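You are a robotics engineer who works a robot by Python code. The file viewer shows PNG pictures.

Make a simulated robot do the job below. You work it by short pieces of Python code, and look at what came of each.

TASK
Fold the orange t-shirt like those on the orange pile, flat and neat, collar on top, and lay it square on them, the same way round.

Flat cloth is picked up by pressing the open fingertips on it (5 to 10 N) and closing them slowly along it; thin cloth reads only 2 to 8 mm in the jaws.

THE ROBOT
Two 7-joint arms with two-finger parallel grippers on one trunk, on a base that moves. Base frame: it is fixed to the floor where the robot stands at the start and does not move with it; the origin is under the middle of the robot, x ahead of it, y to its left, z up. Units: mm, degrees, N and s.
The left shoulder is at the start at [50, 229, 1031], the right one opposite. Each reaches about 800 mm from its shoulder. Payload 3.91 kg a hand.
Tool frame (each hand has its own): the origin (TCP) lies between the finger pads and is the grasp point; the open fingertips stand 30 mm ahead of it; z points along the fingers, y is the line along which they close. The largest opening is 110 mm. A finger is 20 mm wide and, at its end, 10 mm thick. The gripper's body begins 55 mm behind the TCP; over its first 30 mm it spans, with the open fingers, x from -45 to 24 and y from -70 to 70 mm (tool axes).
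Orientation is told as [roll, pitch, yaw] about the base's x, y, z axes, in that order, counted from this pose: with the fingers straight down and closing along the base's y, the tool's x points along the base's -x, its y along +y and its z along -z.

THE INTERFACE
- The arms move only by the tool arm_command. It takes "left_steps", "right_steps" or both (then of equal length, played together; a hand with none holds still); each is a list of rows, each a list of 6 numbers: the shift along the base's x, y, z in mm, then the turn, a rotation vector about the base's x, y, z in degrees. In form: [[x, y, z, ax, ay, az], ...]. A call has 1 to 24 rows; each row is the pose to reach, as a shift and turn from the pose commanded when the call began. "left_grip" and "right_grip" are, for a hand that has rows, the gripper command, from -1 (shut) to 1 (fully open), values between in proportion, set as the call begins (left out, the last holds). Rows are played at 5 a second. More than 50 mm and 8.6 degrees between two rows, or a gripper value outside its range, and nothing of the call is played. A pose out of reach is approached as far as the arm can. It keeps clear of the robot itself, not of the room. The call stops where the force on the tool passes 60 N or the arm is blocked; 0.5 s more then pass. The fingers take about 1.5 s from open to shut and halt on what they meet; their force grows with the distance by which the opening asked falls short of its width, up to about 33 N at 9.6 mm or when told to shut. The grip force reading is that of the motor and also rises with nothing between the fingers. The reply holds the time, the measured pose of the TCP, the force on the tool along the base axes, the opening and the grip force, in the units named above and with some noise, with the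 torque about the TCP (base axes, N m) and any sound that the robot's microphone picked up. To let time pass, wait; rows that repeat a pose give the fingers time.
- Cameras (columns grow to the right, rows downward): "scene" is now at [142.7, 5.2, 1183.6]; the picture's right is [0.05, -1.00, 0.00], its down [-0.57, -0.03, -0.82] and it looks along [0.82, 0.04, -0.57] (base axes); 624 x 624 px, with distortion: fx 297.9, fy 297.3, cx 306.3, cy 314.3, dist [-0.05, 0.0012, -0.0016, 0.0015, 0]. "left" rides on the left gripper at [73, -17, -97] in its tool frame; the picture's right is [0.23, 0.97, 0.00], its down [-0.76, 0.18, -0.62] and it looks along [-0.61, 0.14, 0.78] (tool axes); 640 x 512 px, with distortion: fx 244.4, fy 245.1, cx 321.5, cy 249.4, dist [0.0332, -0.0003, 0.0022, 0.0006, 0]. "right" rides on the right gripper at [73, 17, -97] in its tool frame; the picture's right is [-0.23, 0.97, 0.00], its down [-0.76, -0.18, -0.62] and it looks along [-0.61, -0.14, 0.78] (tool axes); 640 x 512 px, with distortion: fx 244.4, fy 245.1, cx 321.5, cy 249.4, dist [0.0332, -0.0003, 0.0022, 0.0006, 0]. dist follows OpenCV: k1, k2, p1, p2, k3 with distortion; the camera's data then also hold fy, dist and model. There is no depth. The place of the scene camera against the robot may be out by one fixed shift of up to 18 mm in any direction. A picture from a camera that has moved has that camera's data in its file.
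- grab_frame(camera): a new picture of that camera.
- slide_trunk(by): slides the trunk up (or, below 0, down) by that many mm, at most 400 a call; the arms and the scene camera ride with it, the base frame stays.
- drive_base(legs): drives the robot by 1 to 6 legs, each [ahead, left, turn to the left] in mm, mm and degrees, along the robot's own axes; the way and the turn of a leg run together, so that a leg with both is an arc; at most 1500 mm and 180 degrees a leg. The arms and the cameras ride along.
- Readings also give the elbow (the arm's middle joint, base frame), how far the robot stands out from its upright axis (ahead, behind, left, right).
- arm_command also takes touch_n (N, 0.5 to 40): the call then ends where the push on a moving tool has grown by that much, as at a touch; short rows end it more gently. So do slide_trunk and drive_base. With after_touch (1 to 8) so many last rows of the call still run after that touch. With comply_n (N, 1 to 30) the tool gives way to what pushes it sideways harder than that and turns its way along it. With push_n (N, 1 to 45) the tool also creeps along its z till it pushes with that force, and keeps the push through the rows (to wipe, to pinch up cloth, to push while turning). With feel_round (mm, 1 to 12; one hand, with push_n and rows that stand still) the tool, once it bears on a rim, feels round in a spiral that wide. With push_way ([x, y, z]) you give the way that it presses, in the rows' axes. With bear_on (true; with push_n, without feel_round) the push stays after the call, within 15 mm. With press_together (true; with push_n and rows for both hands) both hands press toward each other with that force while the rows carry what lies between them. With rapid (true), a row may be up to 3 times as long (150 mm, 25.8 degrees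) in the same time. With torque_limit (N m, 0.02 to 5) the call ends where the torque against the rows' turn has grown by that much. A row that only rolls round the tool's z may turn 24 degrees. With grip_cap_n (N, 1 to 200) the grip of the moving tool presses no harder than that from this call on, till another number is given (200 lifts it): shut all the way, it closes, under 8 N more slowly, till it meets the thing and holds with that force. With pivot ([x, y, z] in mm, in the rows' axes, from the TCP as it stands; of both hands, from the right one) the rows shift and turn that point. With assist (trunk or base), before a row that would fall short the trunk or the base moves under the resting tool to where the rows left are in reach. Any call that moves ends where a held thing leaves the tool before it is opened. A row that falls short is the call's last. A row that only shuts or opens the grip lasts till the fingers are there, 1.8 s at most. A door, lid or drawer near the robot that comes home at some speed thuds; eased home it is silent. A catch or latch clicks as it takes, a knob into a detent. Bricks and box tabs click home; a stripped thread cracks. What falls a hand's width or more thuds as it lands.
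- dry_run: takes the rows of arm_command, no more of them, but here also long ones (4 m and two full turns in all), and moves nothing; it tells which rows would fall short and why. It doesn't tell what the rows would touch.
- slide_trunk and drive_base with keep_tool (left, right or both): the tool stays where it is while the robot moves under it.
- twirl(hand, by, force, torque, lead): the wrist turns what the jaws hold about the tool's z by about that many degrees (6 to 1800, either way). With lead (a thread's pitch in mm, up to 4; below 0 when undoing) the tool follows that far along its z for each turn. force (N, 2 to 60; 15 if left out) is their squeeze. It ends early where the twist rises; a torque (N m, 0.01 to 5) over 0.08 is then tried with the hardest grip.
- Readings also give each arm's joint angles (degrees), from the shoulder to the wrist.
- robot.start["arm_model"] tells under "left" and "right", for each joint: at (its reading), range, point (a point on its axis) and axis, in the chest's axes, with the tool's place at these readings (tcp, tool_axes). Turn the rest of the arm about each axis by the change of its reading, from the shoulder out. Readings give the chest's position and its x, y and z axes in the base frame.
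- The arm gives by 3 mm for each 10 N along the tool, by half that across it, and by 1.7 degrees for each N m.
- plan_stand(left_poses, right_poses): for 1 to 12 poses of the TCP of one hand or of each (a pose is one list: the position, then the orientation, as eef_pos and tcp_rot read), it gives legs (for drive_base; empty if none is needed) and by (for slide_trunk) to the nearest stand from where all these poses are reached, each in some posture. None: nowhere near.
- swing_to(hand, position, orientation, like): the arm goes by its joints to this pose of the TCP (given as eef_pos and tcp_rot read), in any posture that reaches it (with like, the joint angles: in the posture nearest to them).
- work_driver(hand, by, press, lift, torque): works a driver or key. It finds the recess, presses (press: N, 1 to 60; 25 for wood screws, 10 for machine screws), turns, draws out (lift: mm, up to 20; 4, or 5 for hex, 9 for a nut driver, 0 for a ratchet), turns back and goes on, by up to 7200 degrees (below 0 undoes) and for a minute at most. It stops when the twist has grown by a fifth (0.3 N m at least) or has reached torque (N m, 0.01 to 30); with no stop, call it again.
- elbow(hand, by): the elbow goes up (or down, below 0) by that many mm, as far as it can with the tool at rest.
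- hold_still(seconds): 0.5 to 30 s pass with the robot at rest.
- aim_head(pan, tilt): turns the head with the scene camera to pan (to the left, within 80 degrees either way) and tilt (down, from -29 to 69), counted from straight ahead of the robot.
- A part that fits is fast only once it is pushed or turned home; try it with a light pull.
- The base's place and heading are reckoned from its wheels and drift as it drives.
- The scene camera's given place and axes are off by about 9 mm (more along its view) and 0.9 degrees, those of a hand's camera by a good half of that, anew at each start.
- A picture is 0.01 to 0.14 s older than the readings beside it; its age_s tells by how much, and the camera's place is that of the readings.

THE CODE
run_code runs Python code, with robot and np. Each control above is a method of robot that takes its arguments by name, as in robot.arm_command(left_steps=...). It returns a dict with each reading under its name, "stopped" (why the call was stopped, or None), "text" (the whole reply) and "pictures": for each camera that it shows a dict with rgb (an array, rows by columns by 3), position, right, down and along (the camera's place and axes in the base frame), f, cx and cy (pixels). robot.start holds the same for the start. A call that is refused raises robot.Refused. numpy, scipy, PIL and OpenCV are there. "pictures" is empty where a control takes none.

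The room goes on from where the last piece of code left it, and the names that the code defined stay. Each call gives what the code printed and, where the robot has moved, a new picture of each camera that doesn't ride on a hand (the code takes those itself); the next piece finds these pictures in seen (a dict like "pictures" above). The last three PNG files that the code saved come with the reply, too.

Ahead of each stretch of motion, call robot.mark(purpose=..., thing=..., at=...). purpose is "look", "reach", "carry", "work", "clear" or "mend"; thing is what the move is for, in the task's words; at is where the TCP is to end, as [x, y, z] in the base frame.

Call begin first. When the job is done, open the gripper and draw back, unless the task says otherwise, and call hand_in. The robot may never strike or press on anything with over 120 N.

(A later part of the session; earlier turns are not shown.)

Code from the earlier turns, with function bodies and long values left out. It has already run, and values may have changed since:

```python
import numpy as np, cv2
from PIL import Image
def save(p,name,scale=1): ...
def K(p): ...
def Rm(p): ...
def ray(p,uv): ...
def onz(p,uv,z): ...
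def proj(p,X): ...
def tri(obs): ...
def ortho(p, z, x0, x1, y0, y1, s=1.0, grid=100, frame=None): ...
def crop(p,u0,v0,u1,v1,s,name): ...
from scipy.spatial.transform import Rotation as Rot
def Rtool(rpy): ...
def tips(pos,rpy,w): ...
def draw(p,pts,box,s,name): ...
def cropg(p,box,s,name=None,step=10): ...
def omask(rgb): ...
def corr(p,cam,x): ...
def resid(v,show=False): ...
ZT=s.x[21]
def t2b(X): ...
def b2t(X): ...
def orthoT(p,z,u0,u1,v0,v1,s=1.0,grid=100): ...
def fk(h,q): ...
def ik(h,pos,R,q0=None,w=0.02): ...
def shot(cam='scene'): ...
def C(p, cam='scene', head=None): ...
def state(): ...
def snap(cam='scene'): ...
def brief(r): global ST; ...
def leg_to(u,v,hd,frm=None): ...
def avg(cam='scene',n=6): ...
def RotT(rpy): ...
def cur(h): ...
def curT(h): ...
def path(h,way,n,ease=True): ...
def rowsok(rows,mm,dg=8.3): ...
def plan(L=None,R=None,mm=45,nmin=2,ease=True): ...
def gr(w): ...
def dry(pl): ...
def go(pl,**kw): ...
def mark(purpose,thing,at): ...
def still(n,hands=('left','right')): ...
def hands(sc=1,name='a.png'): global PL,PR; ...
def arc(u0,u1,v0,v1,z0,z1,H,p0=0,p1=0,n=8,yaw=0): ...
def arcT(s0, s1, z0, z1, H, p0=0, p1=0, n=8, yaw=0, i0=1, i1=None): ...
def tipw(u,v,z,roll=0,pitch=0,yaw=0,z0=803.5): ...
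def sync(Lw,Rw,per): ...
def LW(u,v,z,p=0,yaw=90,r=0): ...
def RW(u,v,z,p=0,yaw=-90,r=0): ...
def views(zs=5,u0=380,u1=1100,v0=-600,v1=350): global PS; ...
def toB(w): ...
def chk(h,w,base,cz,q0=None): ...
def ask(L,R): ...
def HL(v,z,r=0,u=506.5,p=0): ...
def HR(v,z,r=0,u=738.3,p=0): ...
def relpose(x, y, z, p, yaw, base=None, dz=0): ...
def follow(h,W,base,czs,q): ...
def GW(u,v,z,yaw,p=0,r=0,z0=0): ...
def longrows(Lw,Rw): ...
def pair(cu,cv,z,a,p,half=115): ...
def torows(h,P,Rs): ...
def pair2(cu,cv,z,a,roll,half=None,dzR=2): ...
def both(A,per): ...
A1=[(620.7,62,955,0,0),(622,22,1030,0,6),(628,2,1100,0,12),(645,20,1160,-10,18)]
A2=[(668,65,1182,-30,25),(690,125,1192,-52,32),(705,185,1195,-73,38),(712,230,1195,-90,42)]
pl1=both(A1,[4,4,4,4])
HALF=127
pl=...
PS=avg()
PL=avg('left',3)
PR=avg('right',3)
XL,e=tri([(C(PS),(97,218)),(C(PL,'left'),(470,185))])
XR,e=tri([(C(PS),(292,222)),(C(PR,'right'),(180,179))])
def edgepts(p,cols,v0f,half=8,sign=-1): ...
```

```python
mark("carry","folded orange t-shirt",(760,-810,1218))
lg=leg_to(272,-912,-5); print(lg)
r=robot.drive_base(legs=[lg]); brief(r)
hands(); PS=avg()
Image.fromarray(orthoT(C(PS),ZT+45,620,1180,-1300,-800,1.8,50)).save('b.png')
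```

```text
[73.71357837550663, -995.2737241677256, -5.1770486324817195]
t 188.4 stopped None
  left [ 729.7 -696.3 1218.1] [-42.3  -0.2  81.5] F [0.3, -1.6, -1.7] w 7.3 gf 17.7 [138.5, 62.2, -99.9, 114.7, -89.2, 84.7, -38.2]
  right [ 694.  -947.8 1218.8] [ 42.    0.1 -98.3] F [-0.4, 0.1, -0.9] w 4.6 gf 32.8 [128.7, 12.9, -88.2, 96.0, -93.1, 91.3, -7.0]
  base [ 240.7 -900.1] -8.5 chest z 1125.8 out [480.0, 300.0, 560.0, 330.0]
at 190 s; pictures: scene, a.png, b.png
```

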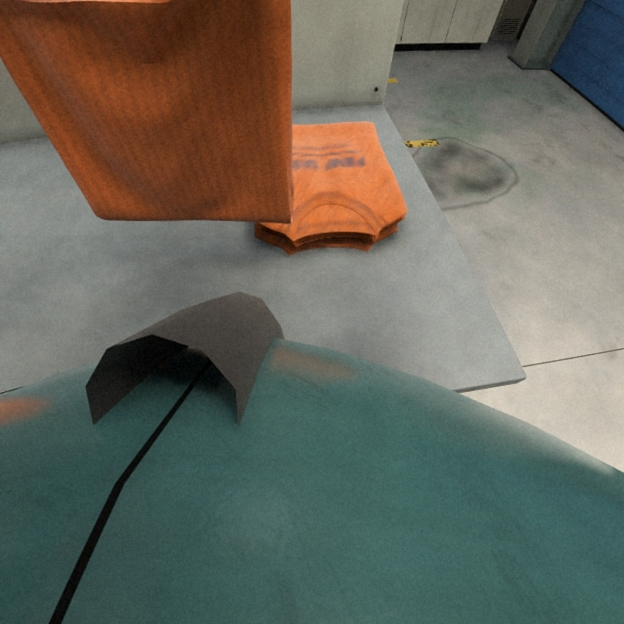

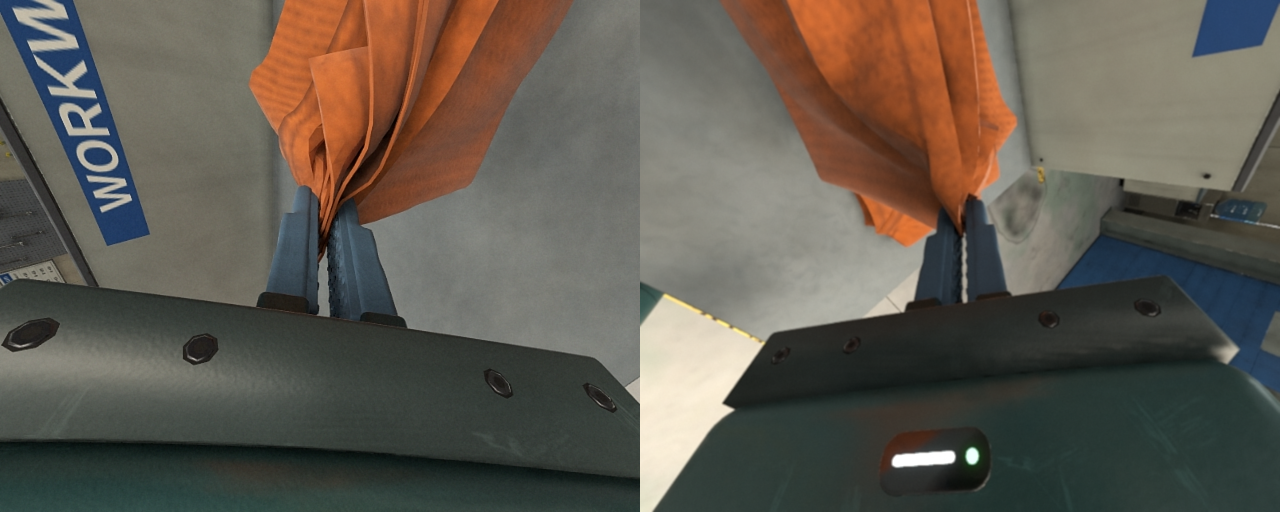

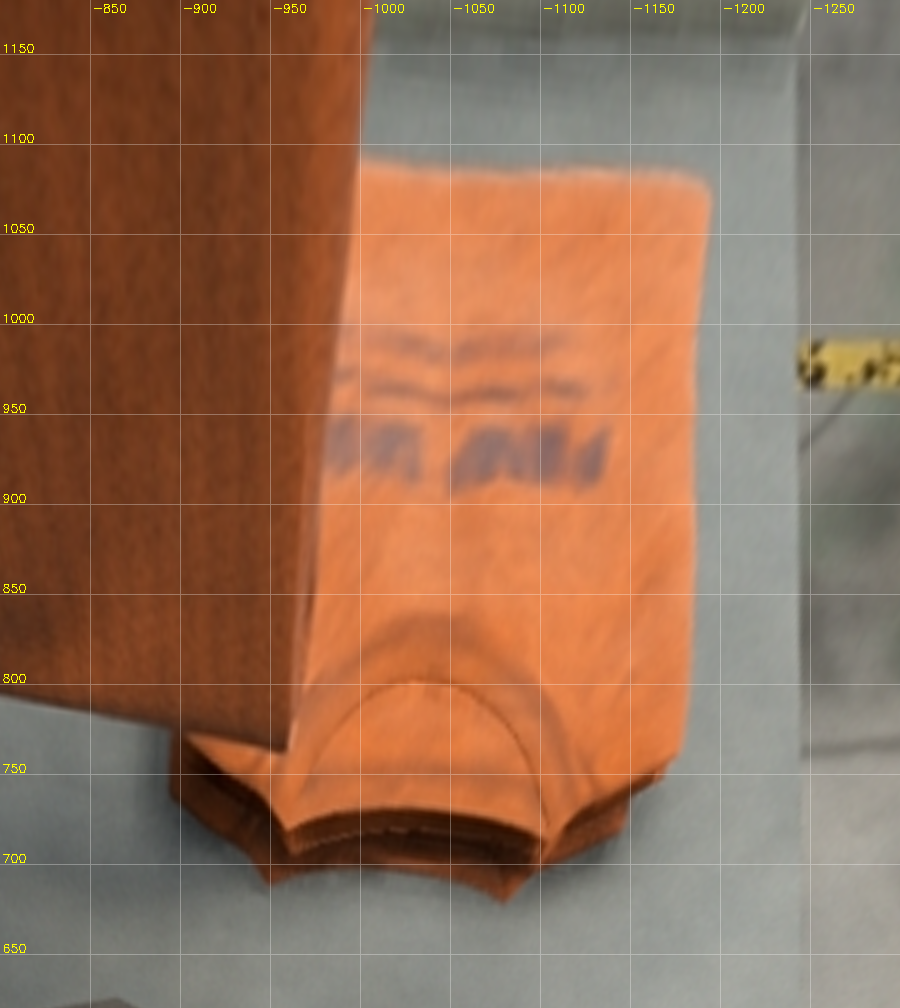

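```python
print(ST['text'][-400:]); PP=PS
print(edgepts(PS,range(462,522,12),lambda u:389-(u-460)*0.18,5))
print('corner',b2t(onz(C(PS),[(525,378),(384,104)],ZT)))
cropg(PS,(245,110,420,265),6,'a.png')
b=ST['robot x, y, heading']
for base in ((240.7,-900,-8.5),(278,-915,-5),(282,-920,-4)):
  for cz in (1126,1190):
    print(base,cz)
    for h,k in (('left',0),('right',1)):
        W=[pair2(*a)[k] for a in ((1100,-1052,1135,-93,70),(1080,-1052,1125,-93,70),(790,-1037,880,-93,42))]
        follow(h,W,base,[cz]*4,ST[h+'_joint angles'])
for uu in (980,1010,1040,1070):
    A=[pair2(uu,-1050,1130,-93,70),pair2(790,-1037,880,-93,42)]
    print(uu,ask([a[0] for a in A],[a[1] for a in A]))
```

```text
_force: 32.8
right_joint angles: [128.7, 12.9, -88.2, 96.0, -93.1, 91.3, -7.0]
right_elbow: [770.1, -1060.0, 1318.1]
trunk travel left (down, up): [-346.0, 157.0]
robot x, y, heading: [453.1, -814.2, 5.6]
stands out: [480.0, 300.0, 560.0, 330.0]
chest position: [454.3, -812.4, 1125.8]
chest axes: [[0.9948, 0.1017, -0.0003], [-0.1017, 0.9948, 0.0001], [0.0003, 0.0, 1.0]]
head pan, tilt: [0.0, 61.9]
[[  439.64 -1175.66   802.51]
 [  439.73 -1194.87   802.51]
 [  439.79 -1214.32   802.51]
 [  439.83 -1234.03   802.51]
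 [  439.83 -1254.01   802.51]]
corner [[  439.78 -1279.39   802.51]
 [ 1253.78 -1282.79   802.51]]
(240.7, -900, -8.5) 1126
    left [1078. -924. 1145.] 627 13.4 [  99.  -10. -113.    8. -105.   32.  -47.]
    left [1058. -924. 1135.] 608 2.8 [  98.  -12. -112.    5. -105.   34.  -48.]
    left [ 777. -909.  902.] 402 0.0 [ 101.   21. -118.  105. -132.   69.   15.]
    right [ 1065. -1177.  1147.] 637 23.1 [  97.   -2.  -87.    8. -100.   26.  -81.]
    right [ 1045. -1177.  1137.] 616 4.4 [  97.   -2.  -86.    8. -100.   27.  -82.]
    right [  763. -1163.   904.] 389 0.0 [  80.   48.  -92.  108. -138.   62.  -22.]
(240.7, -900, -8.5) 1190
    left [1078. -924. 1145.] 622 9.3 [  93.  -10. -117.    8. -109.   29.  -39.]
    left [1058. -924. 1135.] 603 0.0 [  98.   -3. -122.   26. -119.   33.  -20.]
    left [ 777. -909.  902.] 420 0.0 [  97.   16. -126.  101. -138.   63.   24.]
    right [ 1065. -1177.  1147.] 632 19.0 [  92.   -2.  -90.    8. -100.   21.  -79.]
    right [ 1045. -1177.  1137.] 612 0.3 [  91.   -2.  -90.    8. -100.   21.  -80.]
    right [  763. -1163.   904.] 407 0.0 [  70.   46.  -91.  104. -147.   58.  -20.]
(278, -915, -5) 1126
    left [1078. -924. 1145.] 602 0.0 [ 104.   -4. -113.   28. -116.   38.  -31.]
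    left [1058. -924. 1135.] 582 0.0 [ 107.    1. -115.   43. -124.   41.  -18.]
    left [ 777. -909.  902.] 378 0.0 [ 105.   17. -121.  111. -132.   69.   22.]
    right [ 1065. -1177.  1147.] 586 0.0 [ 103.   17. -104.   41. -115.   31.  -46.]
    right [ 1045. -1177.  1137.] 565 0.0 [ 104.   22. -105.   53. -124.   33.  -35.]
    right [  763. -1163.   904.] 338 0.0 [  97.   53. -114.  120. -141.   60.   -5.]
(278, -915, -5) 1190
    left [1078. -924. 1145.] 596 0.0 [  99.   -2. -114.   33. -128.   36.  -19.]
    left [1058. -924. 1135.] 577 0.0 [ 101.    3. -115.   46. -135.   41.   -9.]
    left [ 777. -909.  902.] 397 0.0 [  93.   17. -122.  107. -142.   69.   23.]
    right [ 1065. -1177.  1147.] 580 0.0 [  99.   18. -108.   44. -126.   27.  -32.]
    right [ 1045. -1177.  1137.] 560 0.0 [  99.   23. -107.   55. -136.   30.  -23.]
    right [  763. -1163.   904.] 359 0.0 [  88.   50. -116.  116. -151.   57.    1.]
(282, -920, -4) 1126
    left [1078. -924. 1145.] 600 0.0 [ 104.   -4. -113.   29. -117.   38.  -30.]
    left [1058. -924. 1135.] 581 0.0 [ 107.    1. -115.   44. -124.   41.  -18.]
    left [ 777. -909.  902.] 375 0.0 [ 104.   17. -121.  112. -132.   69.   21.]
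    right [ 1065. -1177.  1147.] 578 0.0 [ 104.   19. -105.   46. -119.   32.  -41.]
    right [ 1045. -1177.  1137.] 556 0.0 [ 105.   25. -105.   56. -127.   35.  -32.]
    right [  763. -1163.   904.] 330 0.0 [  97.   54. -114.  122. -141.   62.   -4.]
(282, -920, -4) 1190
    left [1078. -924. 1145.] 595 0.0 [  99.   -2. -114.   34. -128.   36.  -19.]
    left [1058. -924. 1135.] 576 0.0 [ 101.    2. -115.   47. -135.   41.   -9.]
    left [ 777. -909.  902.] 394 0.0 [  94.   16. -122.  107. -142.   69.   23.]
    right [ 1065. -1177.  1147.] 572 0.0 [  99.   21. -108.   49. -130.   29.  -28.]
    right [ 1045. -1177.  1137.] 551 0.0 [  99.   25. -107.   59. -138.   32.  -21.]
    right [  763. -1163.   904.] 352 0.0 [  88.   51. -116.  117. -152.   58.    2.]
980 ([], 100.0)
1010 ([], 100.0)
1040 ([], 100.0)
1070 (None, None)
at 191 s; pictures: scene, a.png
```

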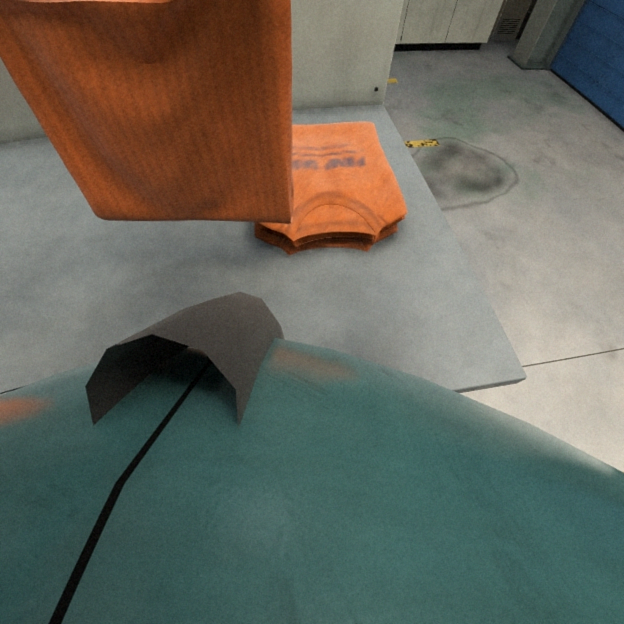

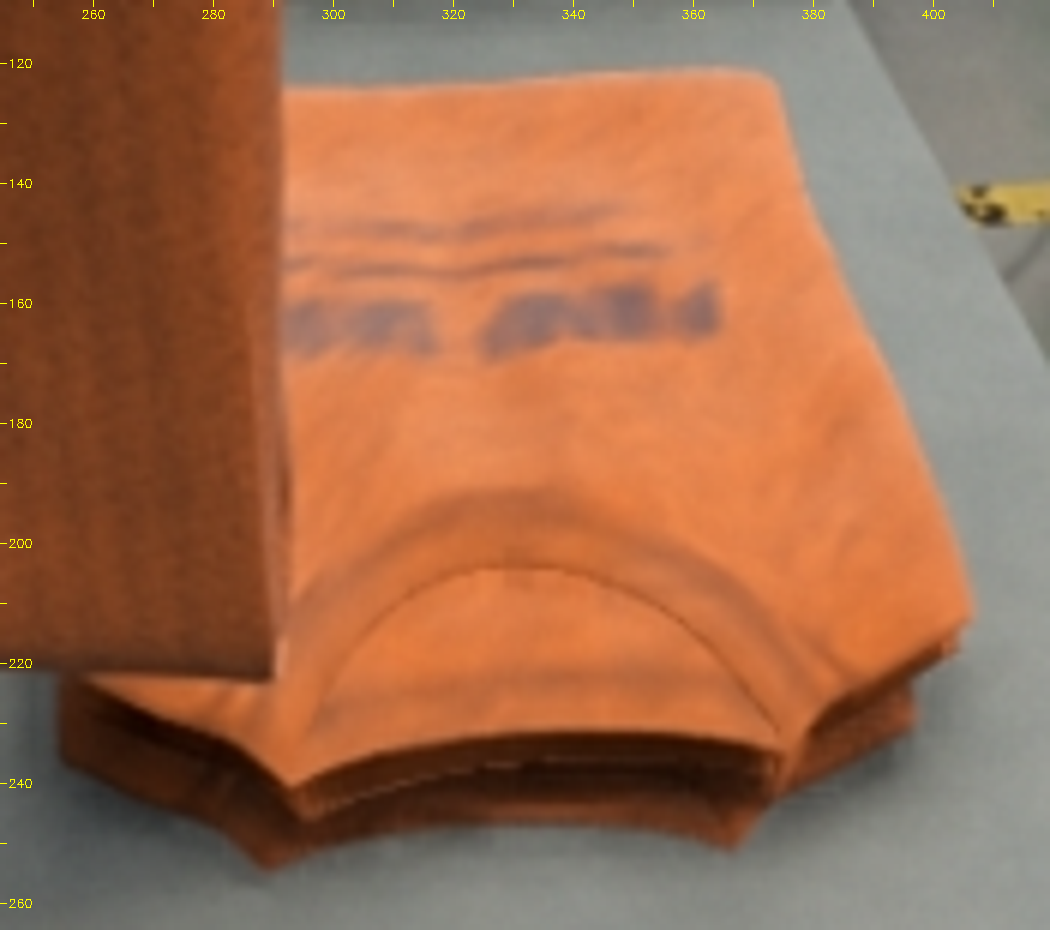

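```python
mark("carry","folded orange t-shirt",(1070,-1054,1165))
lg=leg_to(282,-952,-3); print(lg)
r=robot.drive_base(legs=[lg]); brief(r)
pl_,pr_=curT('left')[0],curT('right')[0]; mid=(pl_+pr_)/2; print(mid)
A=[(mid[0]+21+70,mid[1]-70,1192,-92.6,50),(940,-1005,1182,-92.6,63),(1045,-1048,1170,-92.6,72),(1100,-1056,1160,-92.6,76)]
pl=both(A,[6,6,6,6]); d=dry(pl)
if 'short' not in d['text']:
    go(pl); r=robot.hold_still(seconds=1.0); brief(r); hands(); PS=avg(); cropg(PS,(200,0,500,300),3,'b.png')
```

```text
[46.2776220429355, -47.465907391940256, 5.5229513675182815]
t 192.7 stopped None
  left [ 748.4 -701.  1217.8] [-42.2  -0.2  87.1] F [0.4, -1.6, -1.4] w 7.3 gf 18.0 [138.5, 62.2, -99.9, 114.7, -89.2, 84.7, -38.2]
  right [ 737.6 -954.4 1218.7] [ 42.    0.1 -92.7] F [-0.2, 0.0, -0.8] w 4.6 gf 33.0 [128.7, 12.9, -88.2, 96.0, -93.1, 91.3, -6.9]
  base [ 284.  -951.9] -2.5 chest z 1125.6 out [480.0, 300.0, 560.0, 330.0]
[ 742.99 -827.71 1218.25]
rows ok [np.True_, np.True_]
rows 24 every row is in reach
t 198.8 stopped None
  left [1077.8 -926.4 1166.8] [-75.9  -0.1  87.4] F [0.5, -2.0, -1.5] w 7.3 gf 17.4 [104.4, 1.2, -106.4, 37.9, -132.9, 38.1, -21.9]
  right [ 1065.2 -1181.1  1169.5] [ 76.   -0.1 -92.5] F [-0.4, 0.2, -0.7] w 4.6 gf 33.0 [103.6, 21.8, -100.1, 52.1, -135.1, 34.2, -29.3]
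  base [ 284.3 -952.1] -2.5 chest z 1125.3 out [820.0, 300.0, 300.0, 390.0]
t 199.9 stopped None
  left [1077.7 -926.5 1166.9] [-75.9  -0.1  87.4] F [0.5, -2.0, -1.5] w 7.3 gf 17.4 [104.4, 1.2, -106.4, 37.9, -132.9, 38.1, -21.9]
  right [ 1065.1 -1181.4  1169.8] [ 76.   -0.1 -92.5] F [-0.4, 0.3, -0.9] w 4.6 gf 32.5 [103.6, 21.8, -100.1, 52.1, -135.1, 34.2, -29.3]
  base [ 284.3 -952.1] -2.5 chest z 1125.3 out [820.0, 300.0, 300.0, 390.0]
at 200 s; pictures: scene, a.png, b.png
```

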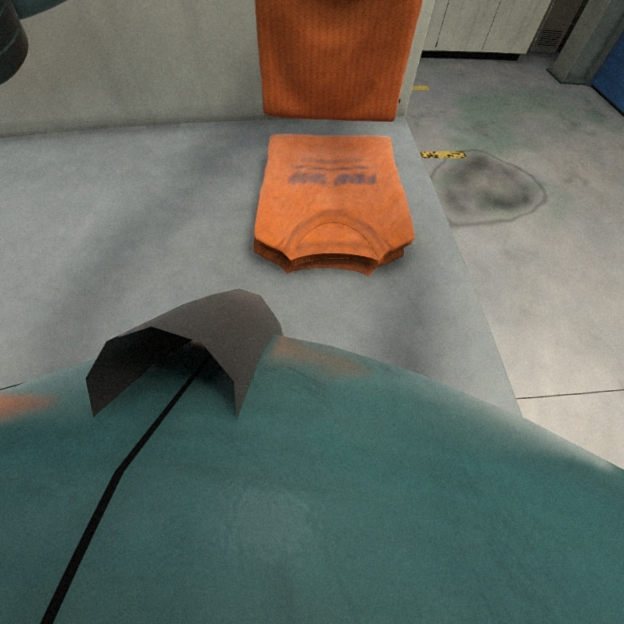

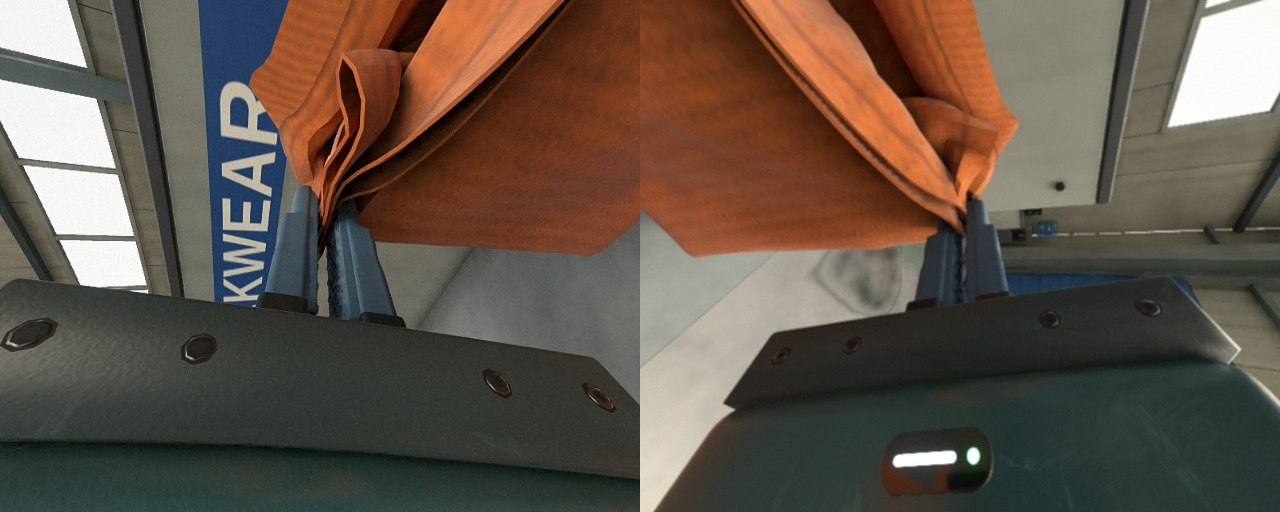

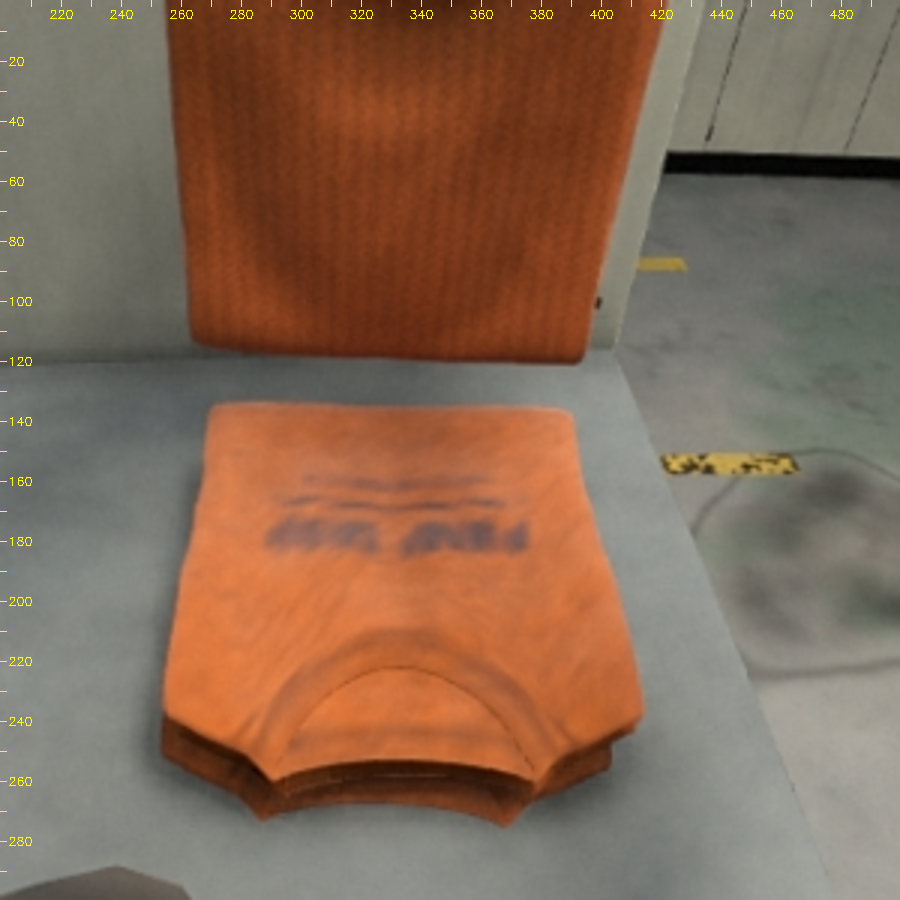

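```python
PL=avg('left',3); PR=avg('right',3); PPile=PS
XL,e=tri([(C(PS),(263.5,114)),(C(PL,'left'),(587,255))]); print(b2t(XL),e)
XR,e=tri([(C(PS),(394,121)),(C(PR,'right'),(53,257))]); print(b2t(XR),e)
pp=[(269,134.5),(390,136.5),(254.5,237),(413.5,238),(291,260),(378.5,260.5)]
for z in (35,45,55): print(z,b2t(onz(C(PS),pp,ZT+z))[:,:2].round(0).tolist())
print('bottom',b2t(onz(C(PS),[(287.5,273),(369,275),(254,250),(403,255)],ZT+6))[:,:2].round(0).tolist())
Image.fromarray(orthoT(C(PS),ZT+45,620,1180,-1300,-800,1.8,50)).save('b.png')
```

```text
[1109.11 -900.5   887.36] [array([-1.9, -0.6]), array([ 5.1, -3.4])]
[ 1086.98 -1198.46   878.42] [array([ 1.6, -0.2]), array([-3. , -2.9])]
35 [[1113.0, -912.0], [1096.0, -1197.0], [784.0, -895.0], [772.0, -1179.0], [729.0, -959.0], [722.0, -1108.0]]
45 [[1095.0, -914.0], [1078.0, -1192.0], [775.0, -896.0], [762.0, -1174.0], [721.0, -959.0], [714.0, -1104.0]]
55 [[1077.0, -915.0], [1061.0, -1186.0], [765.0, -898.0], [753.0, -1169.0], [712.0, -960.0], [706.0, -1101.0]]
bottom [[724.0, -952.0], [714.0, -1095.0], [780.0, -890.0], [757.0, -1165.0]]
at 200 s; pictures: b.png
```

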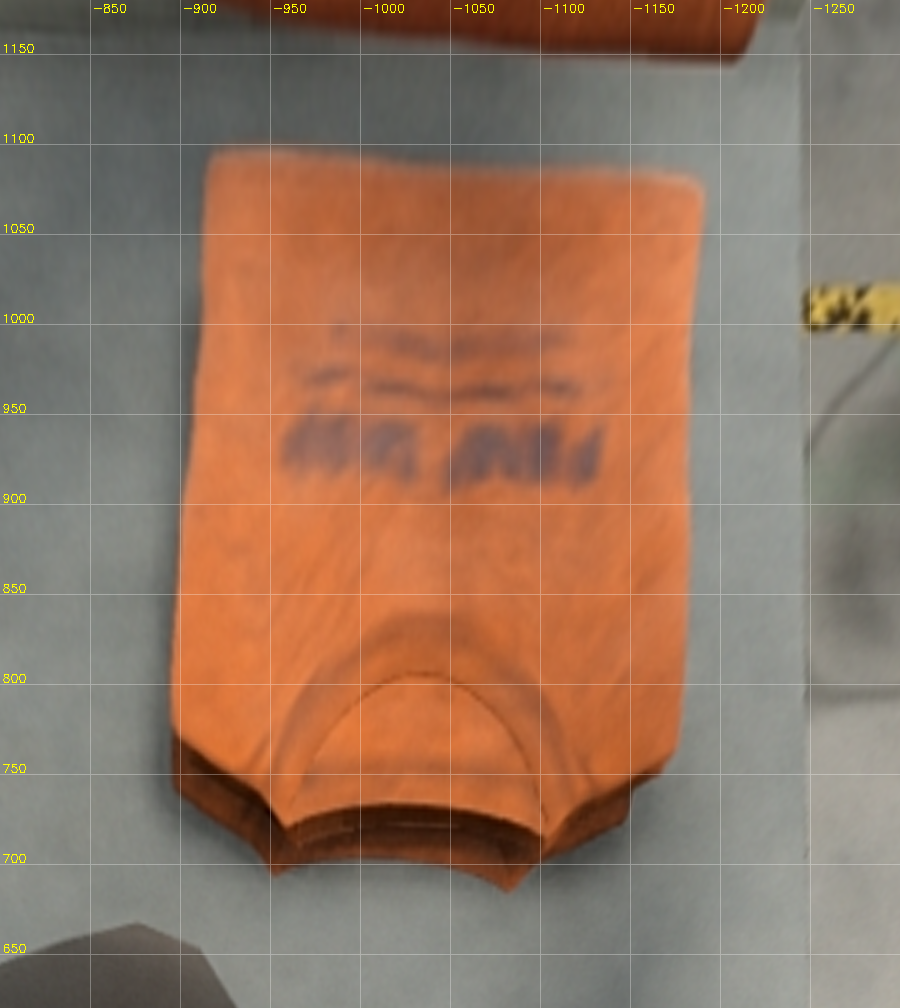

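```python
AN=-93.2
A=[(1089,-1058,1128,AN,73,128),(1060,-1055,1108,AN,66,128.5),(1005,-1050,1058,AN,54,129),(945,-1045.5,1000,AN,45,129),(880,-1041.5,937,AN,42,129)]
pl=both(A,[5,4,5,5,5]); d=dry(pl)
mark("carry","folded orange t-shirt",(792,-1037,894))
if 'short' not in d['text']:
    go(pl); hands(); PS=avg(); Image.fromarray(orthoT(C(PS),ZT+55,620,1180,-1300,-800,1.8,50)).save('b.png')
```

```text
rows ok [np.True_, np.True_]
rows 24 every row is in reach
t 205.6 stopped None
  left [ 867.1 -911.6  959.3] [-42.3   0.3  86.8] F [0.7, -1.5, -0.9] w 7.3 gf 17.6 [103.3, 22.6, -111.5, 96.6, -123.8, 63.3, -2.9]
  right [  852.4 -1169.5   962.3] [ 41.8  -0.2 -93.2] F [0.0, 0.1, -0.3] w 4.6 gf 33.3 [101.1, 44.2, -108.2, 104.6, -125.8, 60.9, -15.8]
  base [ 284.3 -952.1] -2.5 chest z 1125.1 out [610.0, 300.0, 400.0, 500.0]
at 206 s; pictures: scene, a.png, b.png
```

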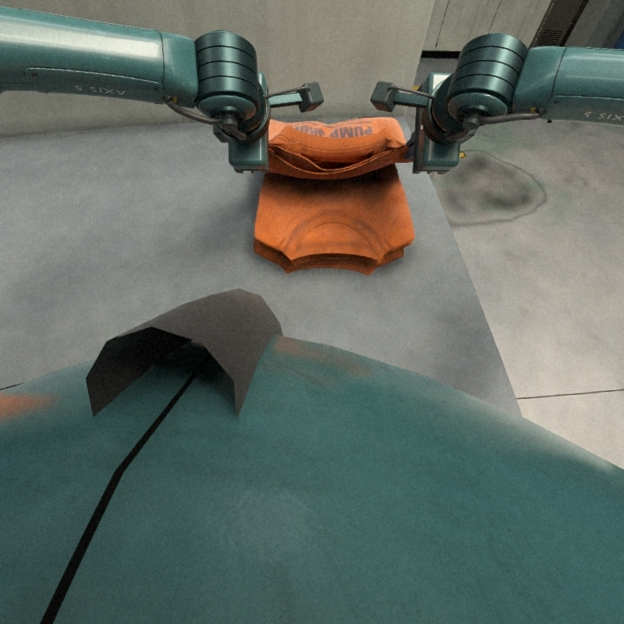

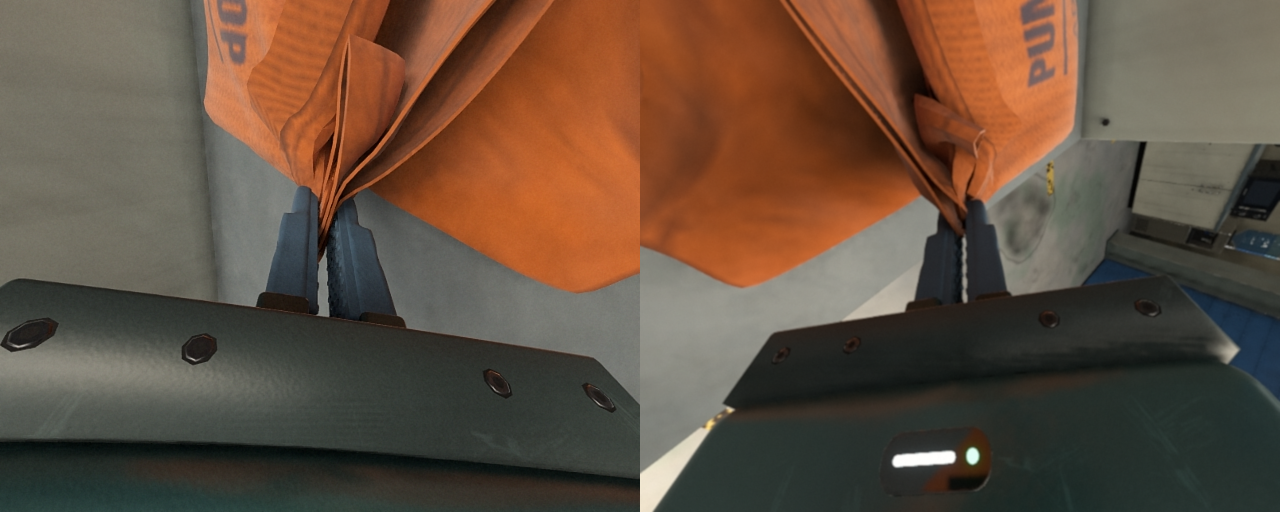

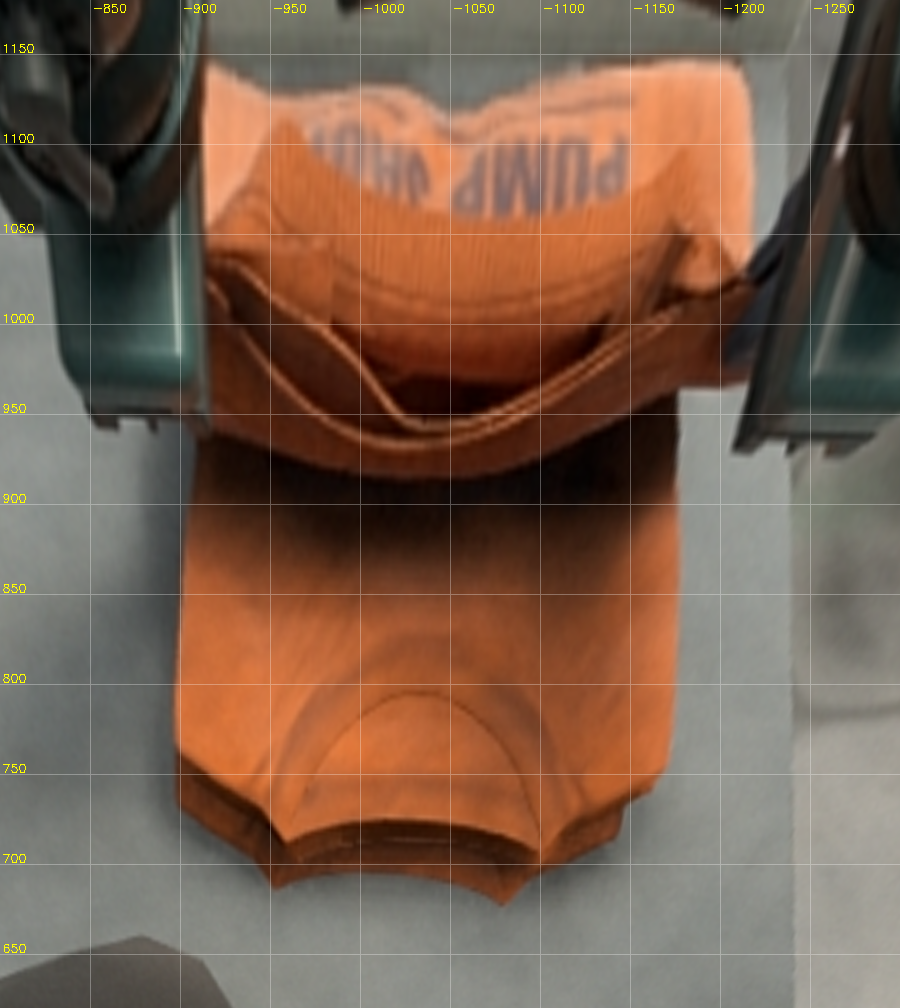

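```python
PL=avg('left',3); PR=avg('right',3)
cropg(PS,(240,95,440,200),6,'a.png')
Image.fromarray(np.hstack([cropg(PL,(170,0,420,220),3),cropg(PR,(250,0,500,220),3)])).save('b.png')
print([ (b2t(X),e) for X,e in (tri([(C(PS),(371,129)),(C(PR,'right'),(402,84))]),)])
for z in (830,845,860,875,890): print(z,b2t(onz(C(PL,'left'),[(205,103),(230,60)],z)).round(0).tolist(),b2t(onz(C(PR,'right'),[(435,138),(402,84)],z)).round(0).tolist(),b2t(onz(C(PS),[(272,119),(397,119),(371,129)],z)).round(0).tolist())
```

```text
[(array([ 1023.44, -1134.9 ,   892.86]), [array([2.1, 0.9]), array([ 1.9, -6.7])])]
830 [[1196.0, -899.0, 830.0], [1132.0, -955.0, 830.0]] [[1191.0, -1256.0, 830.0], [1110.0, -1159.0, 830.0]] [[1198.0, -917.0, 830.0], [1190.0, -1235.0, 830.0], [1143.0, -1161.0, 830.0]]
845 [[1168.0, -904.0, 845.0], [1108.0, -956.0, 845.0]] [[1164.0, -1245.0, 845.0], [1089.0, -1154.0, 845.0]] [[1168.0, -919.0, 845.0], [1160.0, -1225.0, 845.0], [1115.0, -1154.0, 845.0]]
860 [[1139.0, -910.0, 860.0], [1085.0, -957.0, 860.0]] [[1136.0, -1233.0, 860.0], [1067.0, -1149.0, 860.0]] [[1138.0, -921.0, 860.0], [1131.0, -1215.0, 860.0], [1088.0, -1147.0, 860.0]]
875 [[1111.0, -915.0, 875.0], [1061.0, -958.0, 875.0]] [[1109.0, -1222.0, 875.0], [1046.0, -1145.0, 875.0]] [[1108.0, -923.0, 875.0], [1101.0, -1206.0, 875.0], [1060.0, -1139.0, 875.0]]
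890 [[1082.0, -920.0, 890.0], [1038.0, -959.0, 890.0]] [[1082.0, -1210.0, 890.0], [1025.0, -1140.0, 890.0]] [[1079.0, -925.0, 890.0], [1072.0, -1196.0, 890.0], [1032.0, -1132.0, 890.0]]
at 206 s; pictures: a.png, b.png
```

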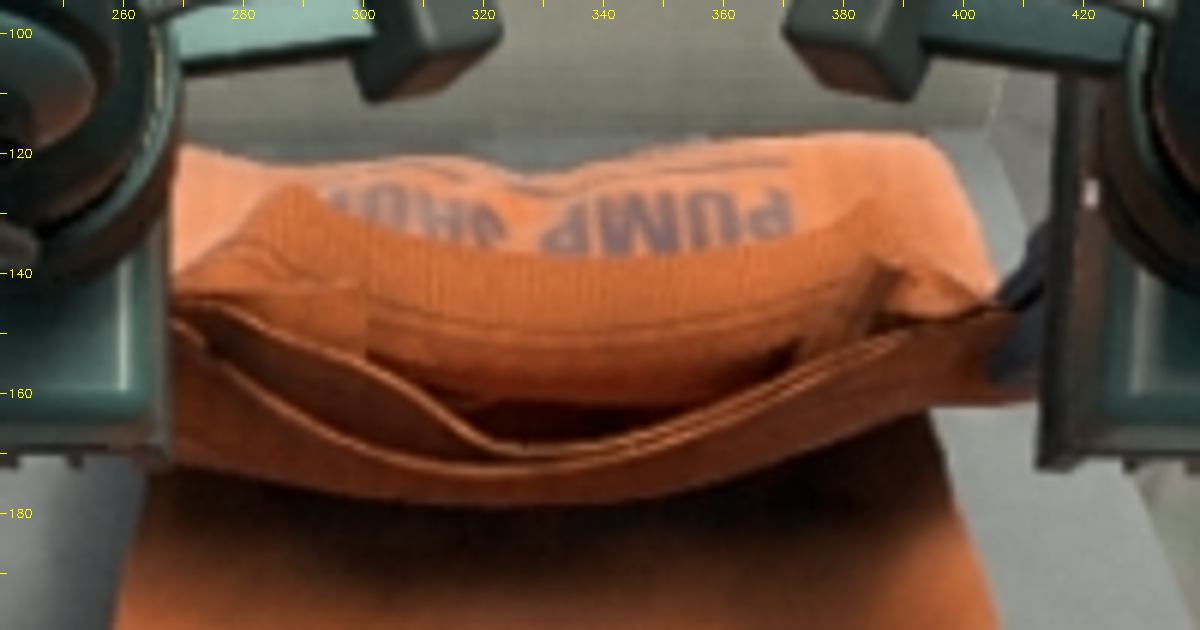

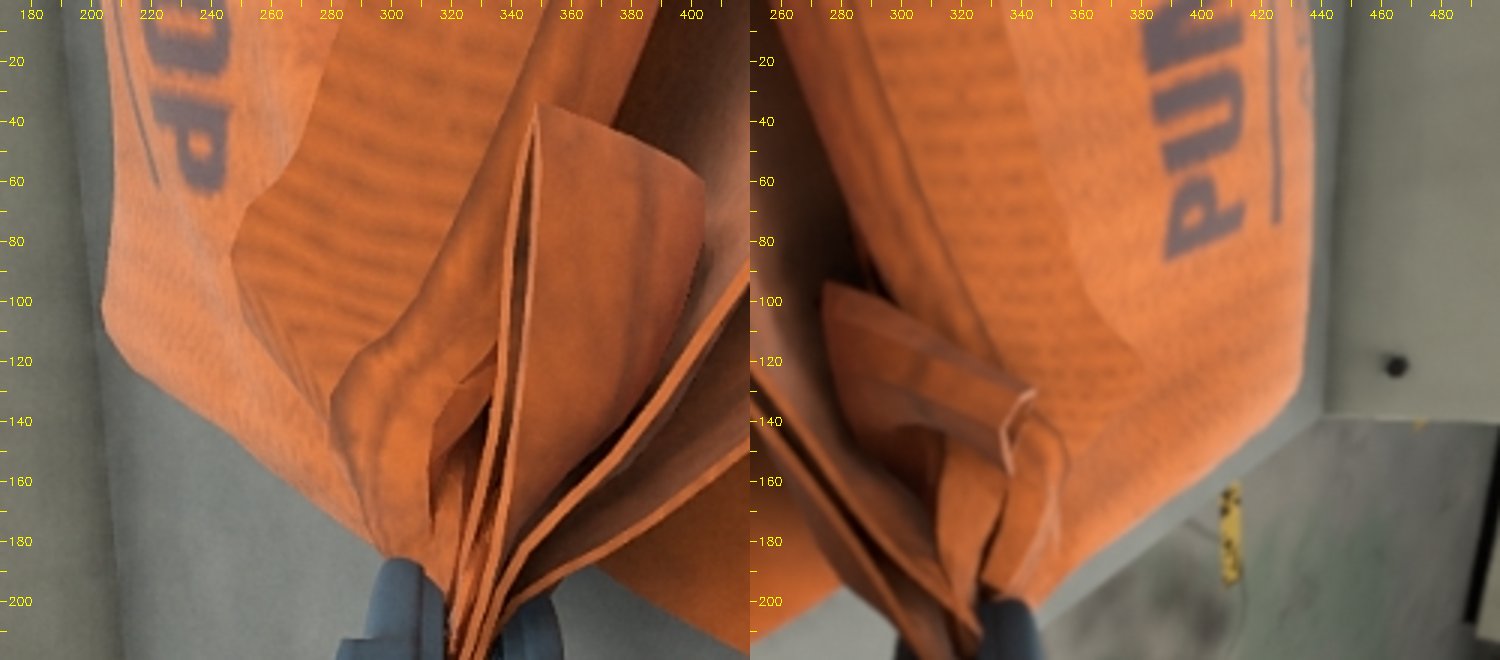

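```python
A=[(850,-1040,932,AN,42,129),(824,-1038.5,920,AN,42,129)]
pl=both(A,[4,4]); d=dry(pl)
if 'short' not in d['text']:
    go(pl); hands(); PS=avg(); Image.fromarray(orthoT(C(PS),ZT+65,620,1180,-1300,-800,1.8,50)).save('b.png'); cropg(PS,(230,100,450,290),5,'c.png')
```

```text
rows ok [np.True_, np.True_]
rows 8 every row is in reach
t 208.0 stopped None
  left [ 811.  -908.   942.8] [-41.9  -0.2  86.7] F [0.9, -1.3, -0.9] w 7.3 gf 17.8 [102.8, 25.0, -112.5, 109.1, -128.9, 69.1, 6.2]
  right [  797.1 -1165.8   944.4] [ 42.2   0.3 -93.2] F [0.3, 0.4, -0.3] w 4.6 gf 33.2 [99.9, 49.4, -109.8, 117.6, -133.3, 64.6, -6.9]
  base [ 284.3 -952.1] -2.5 chest z 1126.5 out [550.0, 300.0, 410.0, 520.0]
at 208 s; pictures: scene, a.png, b.png, c.png
```

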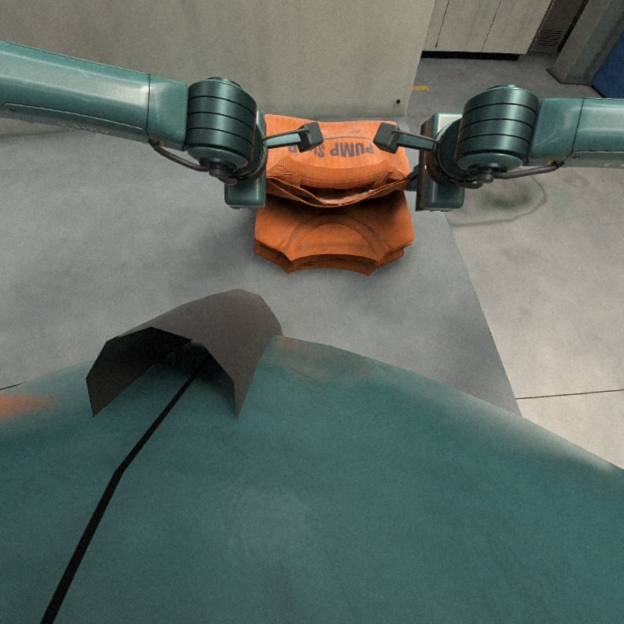

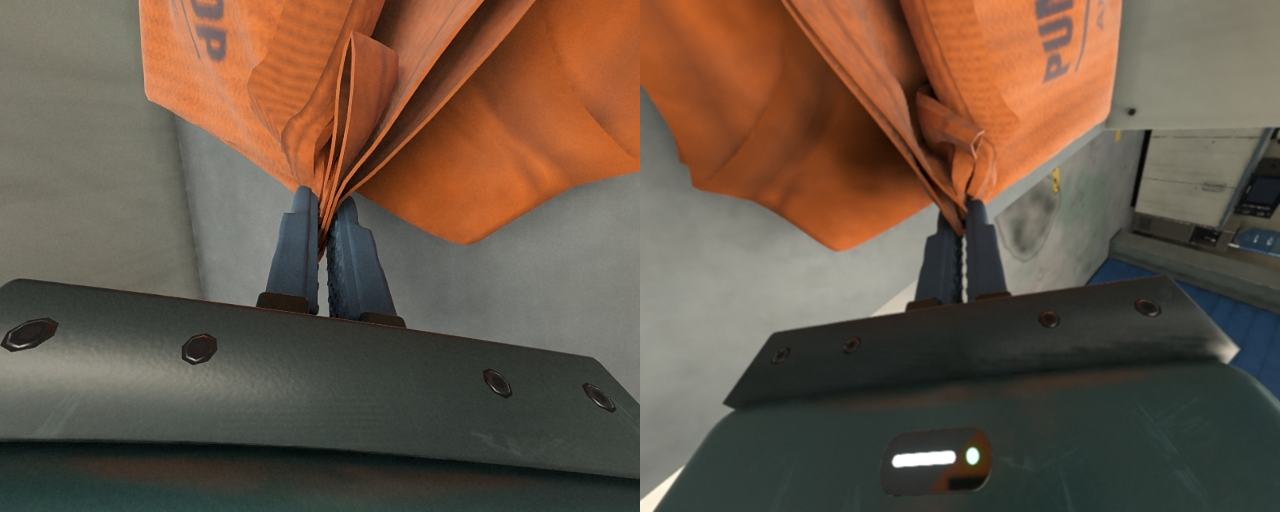

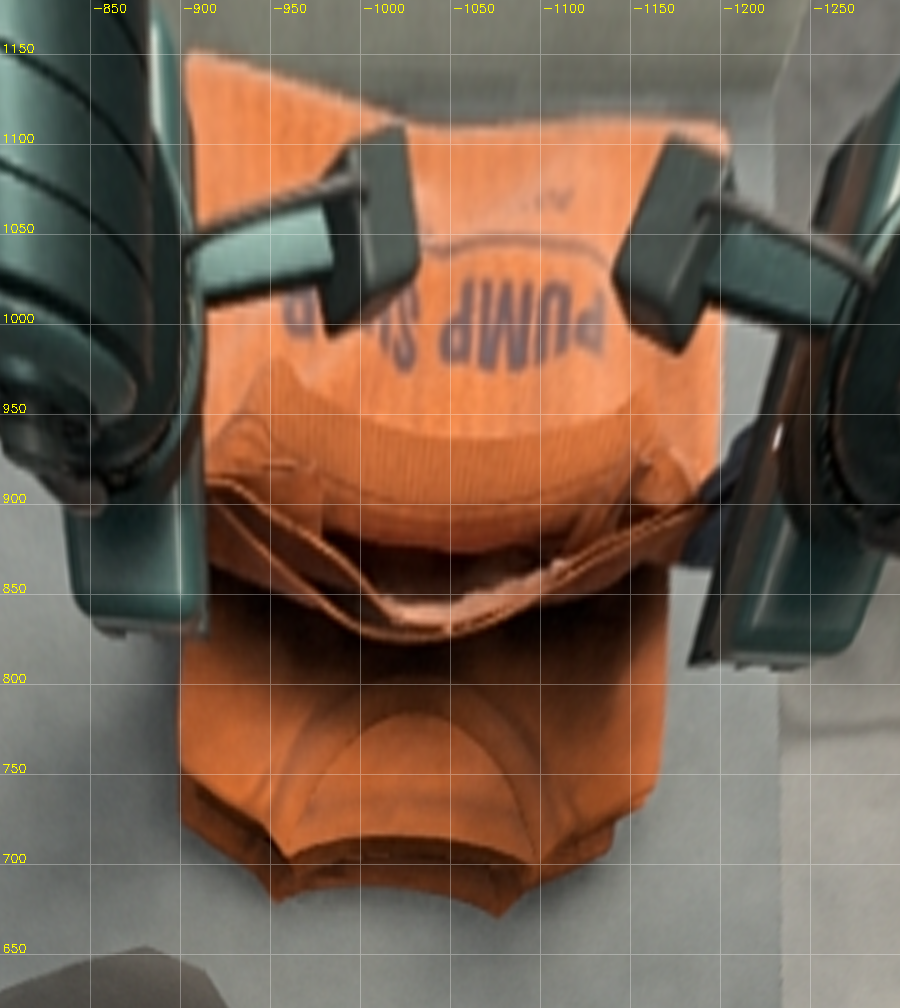

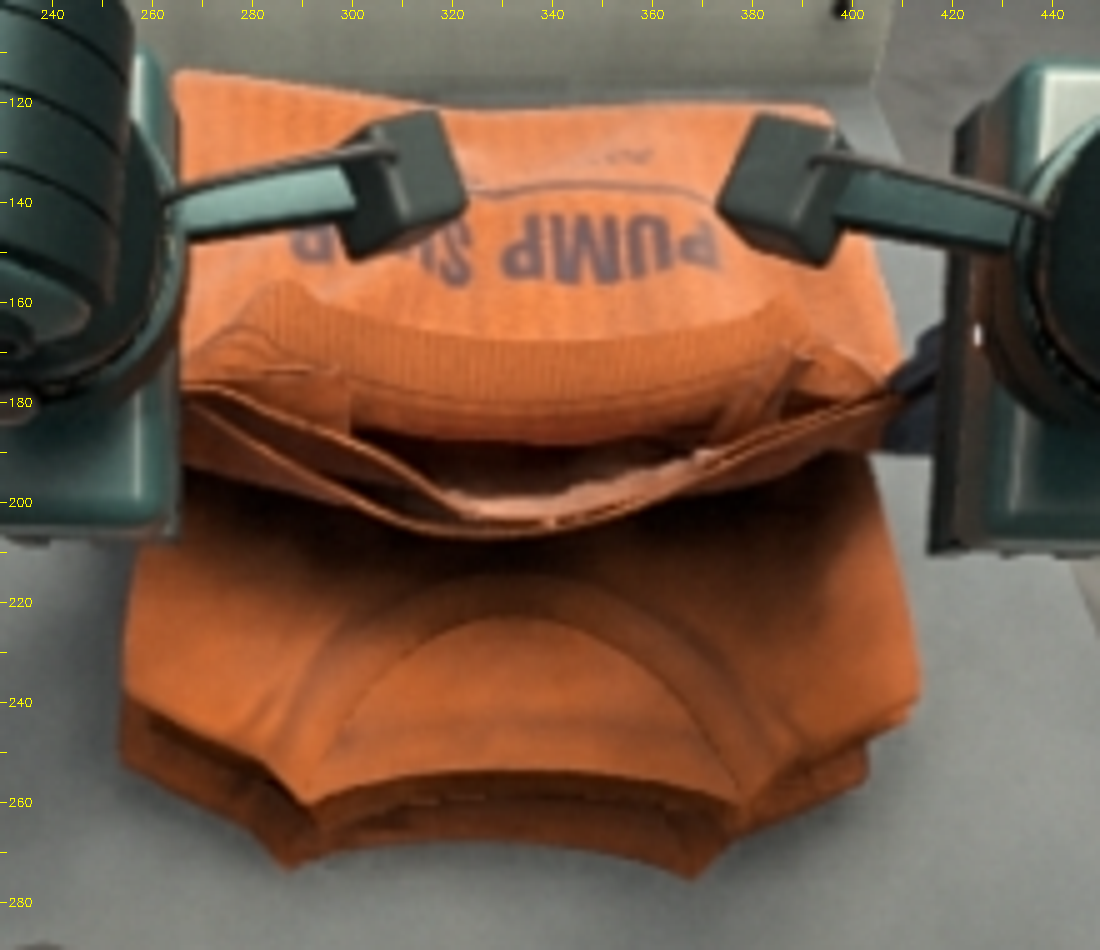

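```python
PL=avg('left',3); PR=avg('right',3)
for z in (845,860,875,890,905): print(z,b2t(onz(C(PL,'left'),[(146,97),(213,60)],z))[:,:2].round(0).tolist(),b2t(onz(C(PR,'right'),[(467,121),(405,83)],z))[:,:2].round(0).tolist(),b2t(onz(C(PS),[(264.5,113.7),(394.5,121.5),(288,148),(373,152.5)],z))[:,:2].round(0).tolist())
print('pile corners by hand cams')
for z in (835,845,855): print(z,b2t(onz(C(PL,'left'),[(468,244)],z))[:,:2].round(0).tolist(),b2t(onz(C(PR,'right'),[(199,251),(53,186)],z))[:,:2].round(0).tolist(),b2t(onz(C(PS),[(254.5,237),(413.5,238),(378.5,260.5)],z))[:,:2].round(0).tolist())
Image.fromarray(np.hstack([cropg(PL,(120,0,400,240),3),cropg(PR,(250,0,500,240),3)])).save('b.png')
```

```text
845 [[1251.0, -877.0], [1054.0, -949.0]] [[1169.0, -1240.0], [1016.0, -1145.0]] [[1197.0, -899.0], [1151.0, -1218.0], [1045.0, -957.0], [1022.0, -1144.0]]
860 [[1207.0, -885.0], [1028.0, -951.0]] [[1134.0, -1227.0], [994.0, -1141.0]] [[1166.0, -902.0], [1122.0, -1208.0], [1020.0, -957.0], [998.0, -1137.0]]
875 [[1164.0, -893.0], [1002.0, -952.0]] [[1099.0, -1215.0], [972.0, -1136.0]] [[1136.0, -905.0], [1093.0, -1198.0], [995.0, -958.0], [974.0, -1130.0]]
890 [[1120.0, -900.0], [976.0, -954.0]] [[1064.0, -1202.0], [949.0, -1131.0]] [[1105.0, -907.0], [1064.0, -1189.0], [970.0, -958.0], [950.0, -1124.0]]
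905 [[1076.0, -908.0], [950.0, -955.0]] [[1030.0, -1189.0], [927.0, -1126.0]] [[1074.0, -910.0], [1035.0, -1179.0], [946.0, -959.0], [926.0, -1117.0]]
pile corners by hand cams
835 [[765.0, -889.0]] [[754.0, -1182.0], [719.0, -1108.0]] [[788.0, -894.0], [775.0, -1181.0], [725.0, -1109.0]]
845 [[765.0, -893.0]] [[753.0, -1177.0], [720.0, -1107.0]] [[778.0, -896.0], [766.0, -1176.0], [717.0, -1105.0]]
855 [[765.0, -898.0]] [[753.0, -1172.0], [722.0, -1106.0]] [[769.0, -898.0], [757.0, -1171.0], [709.0, -1102.0]]
at 208 s; pictures: b.png
```

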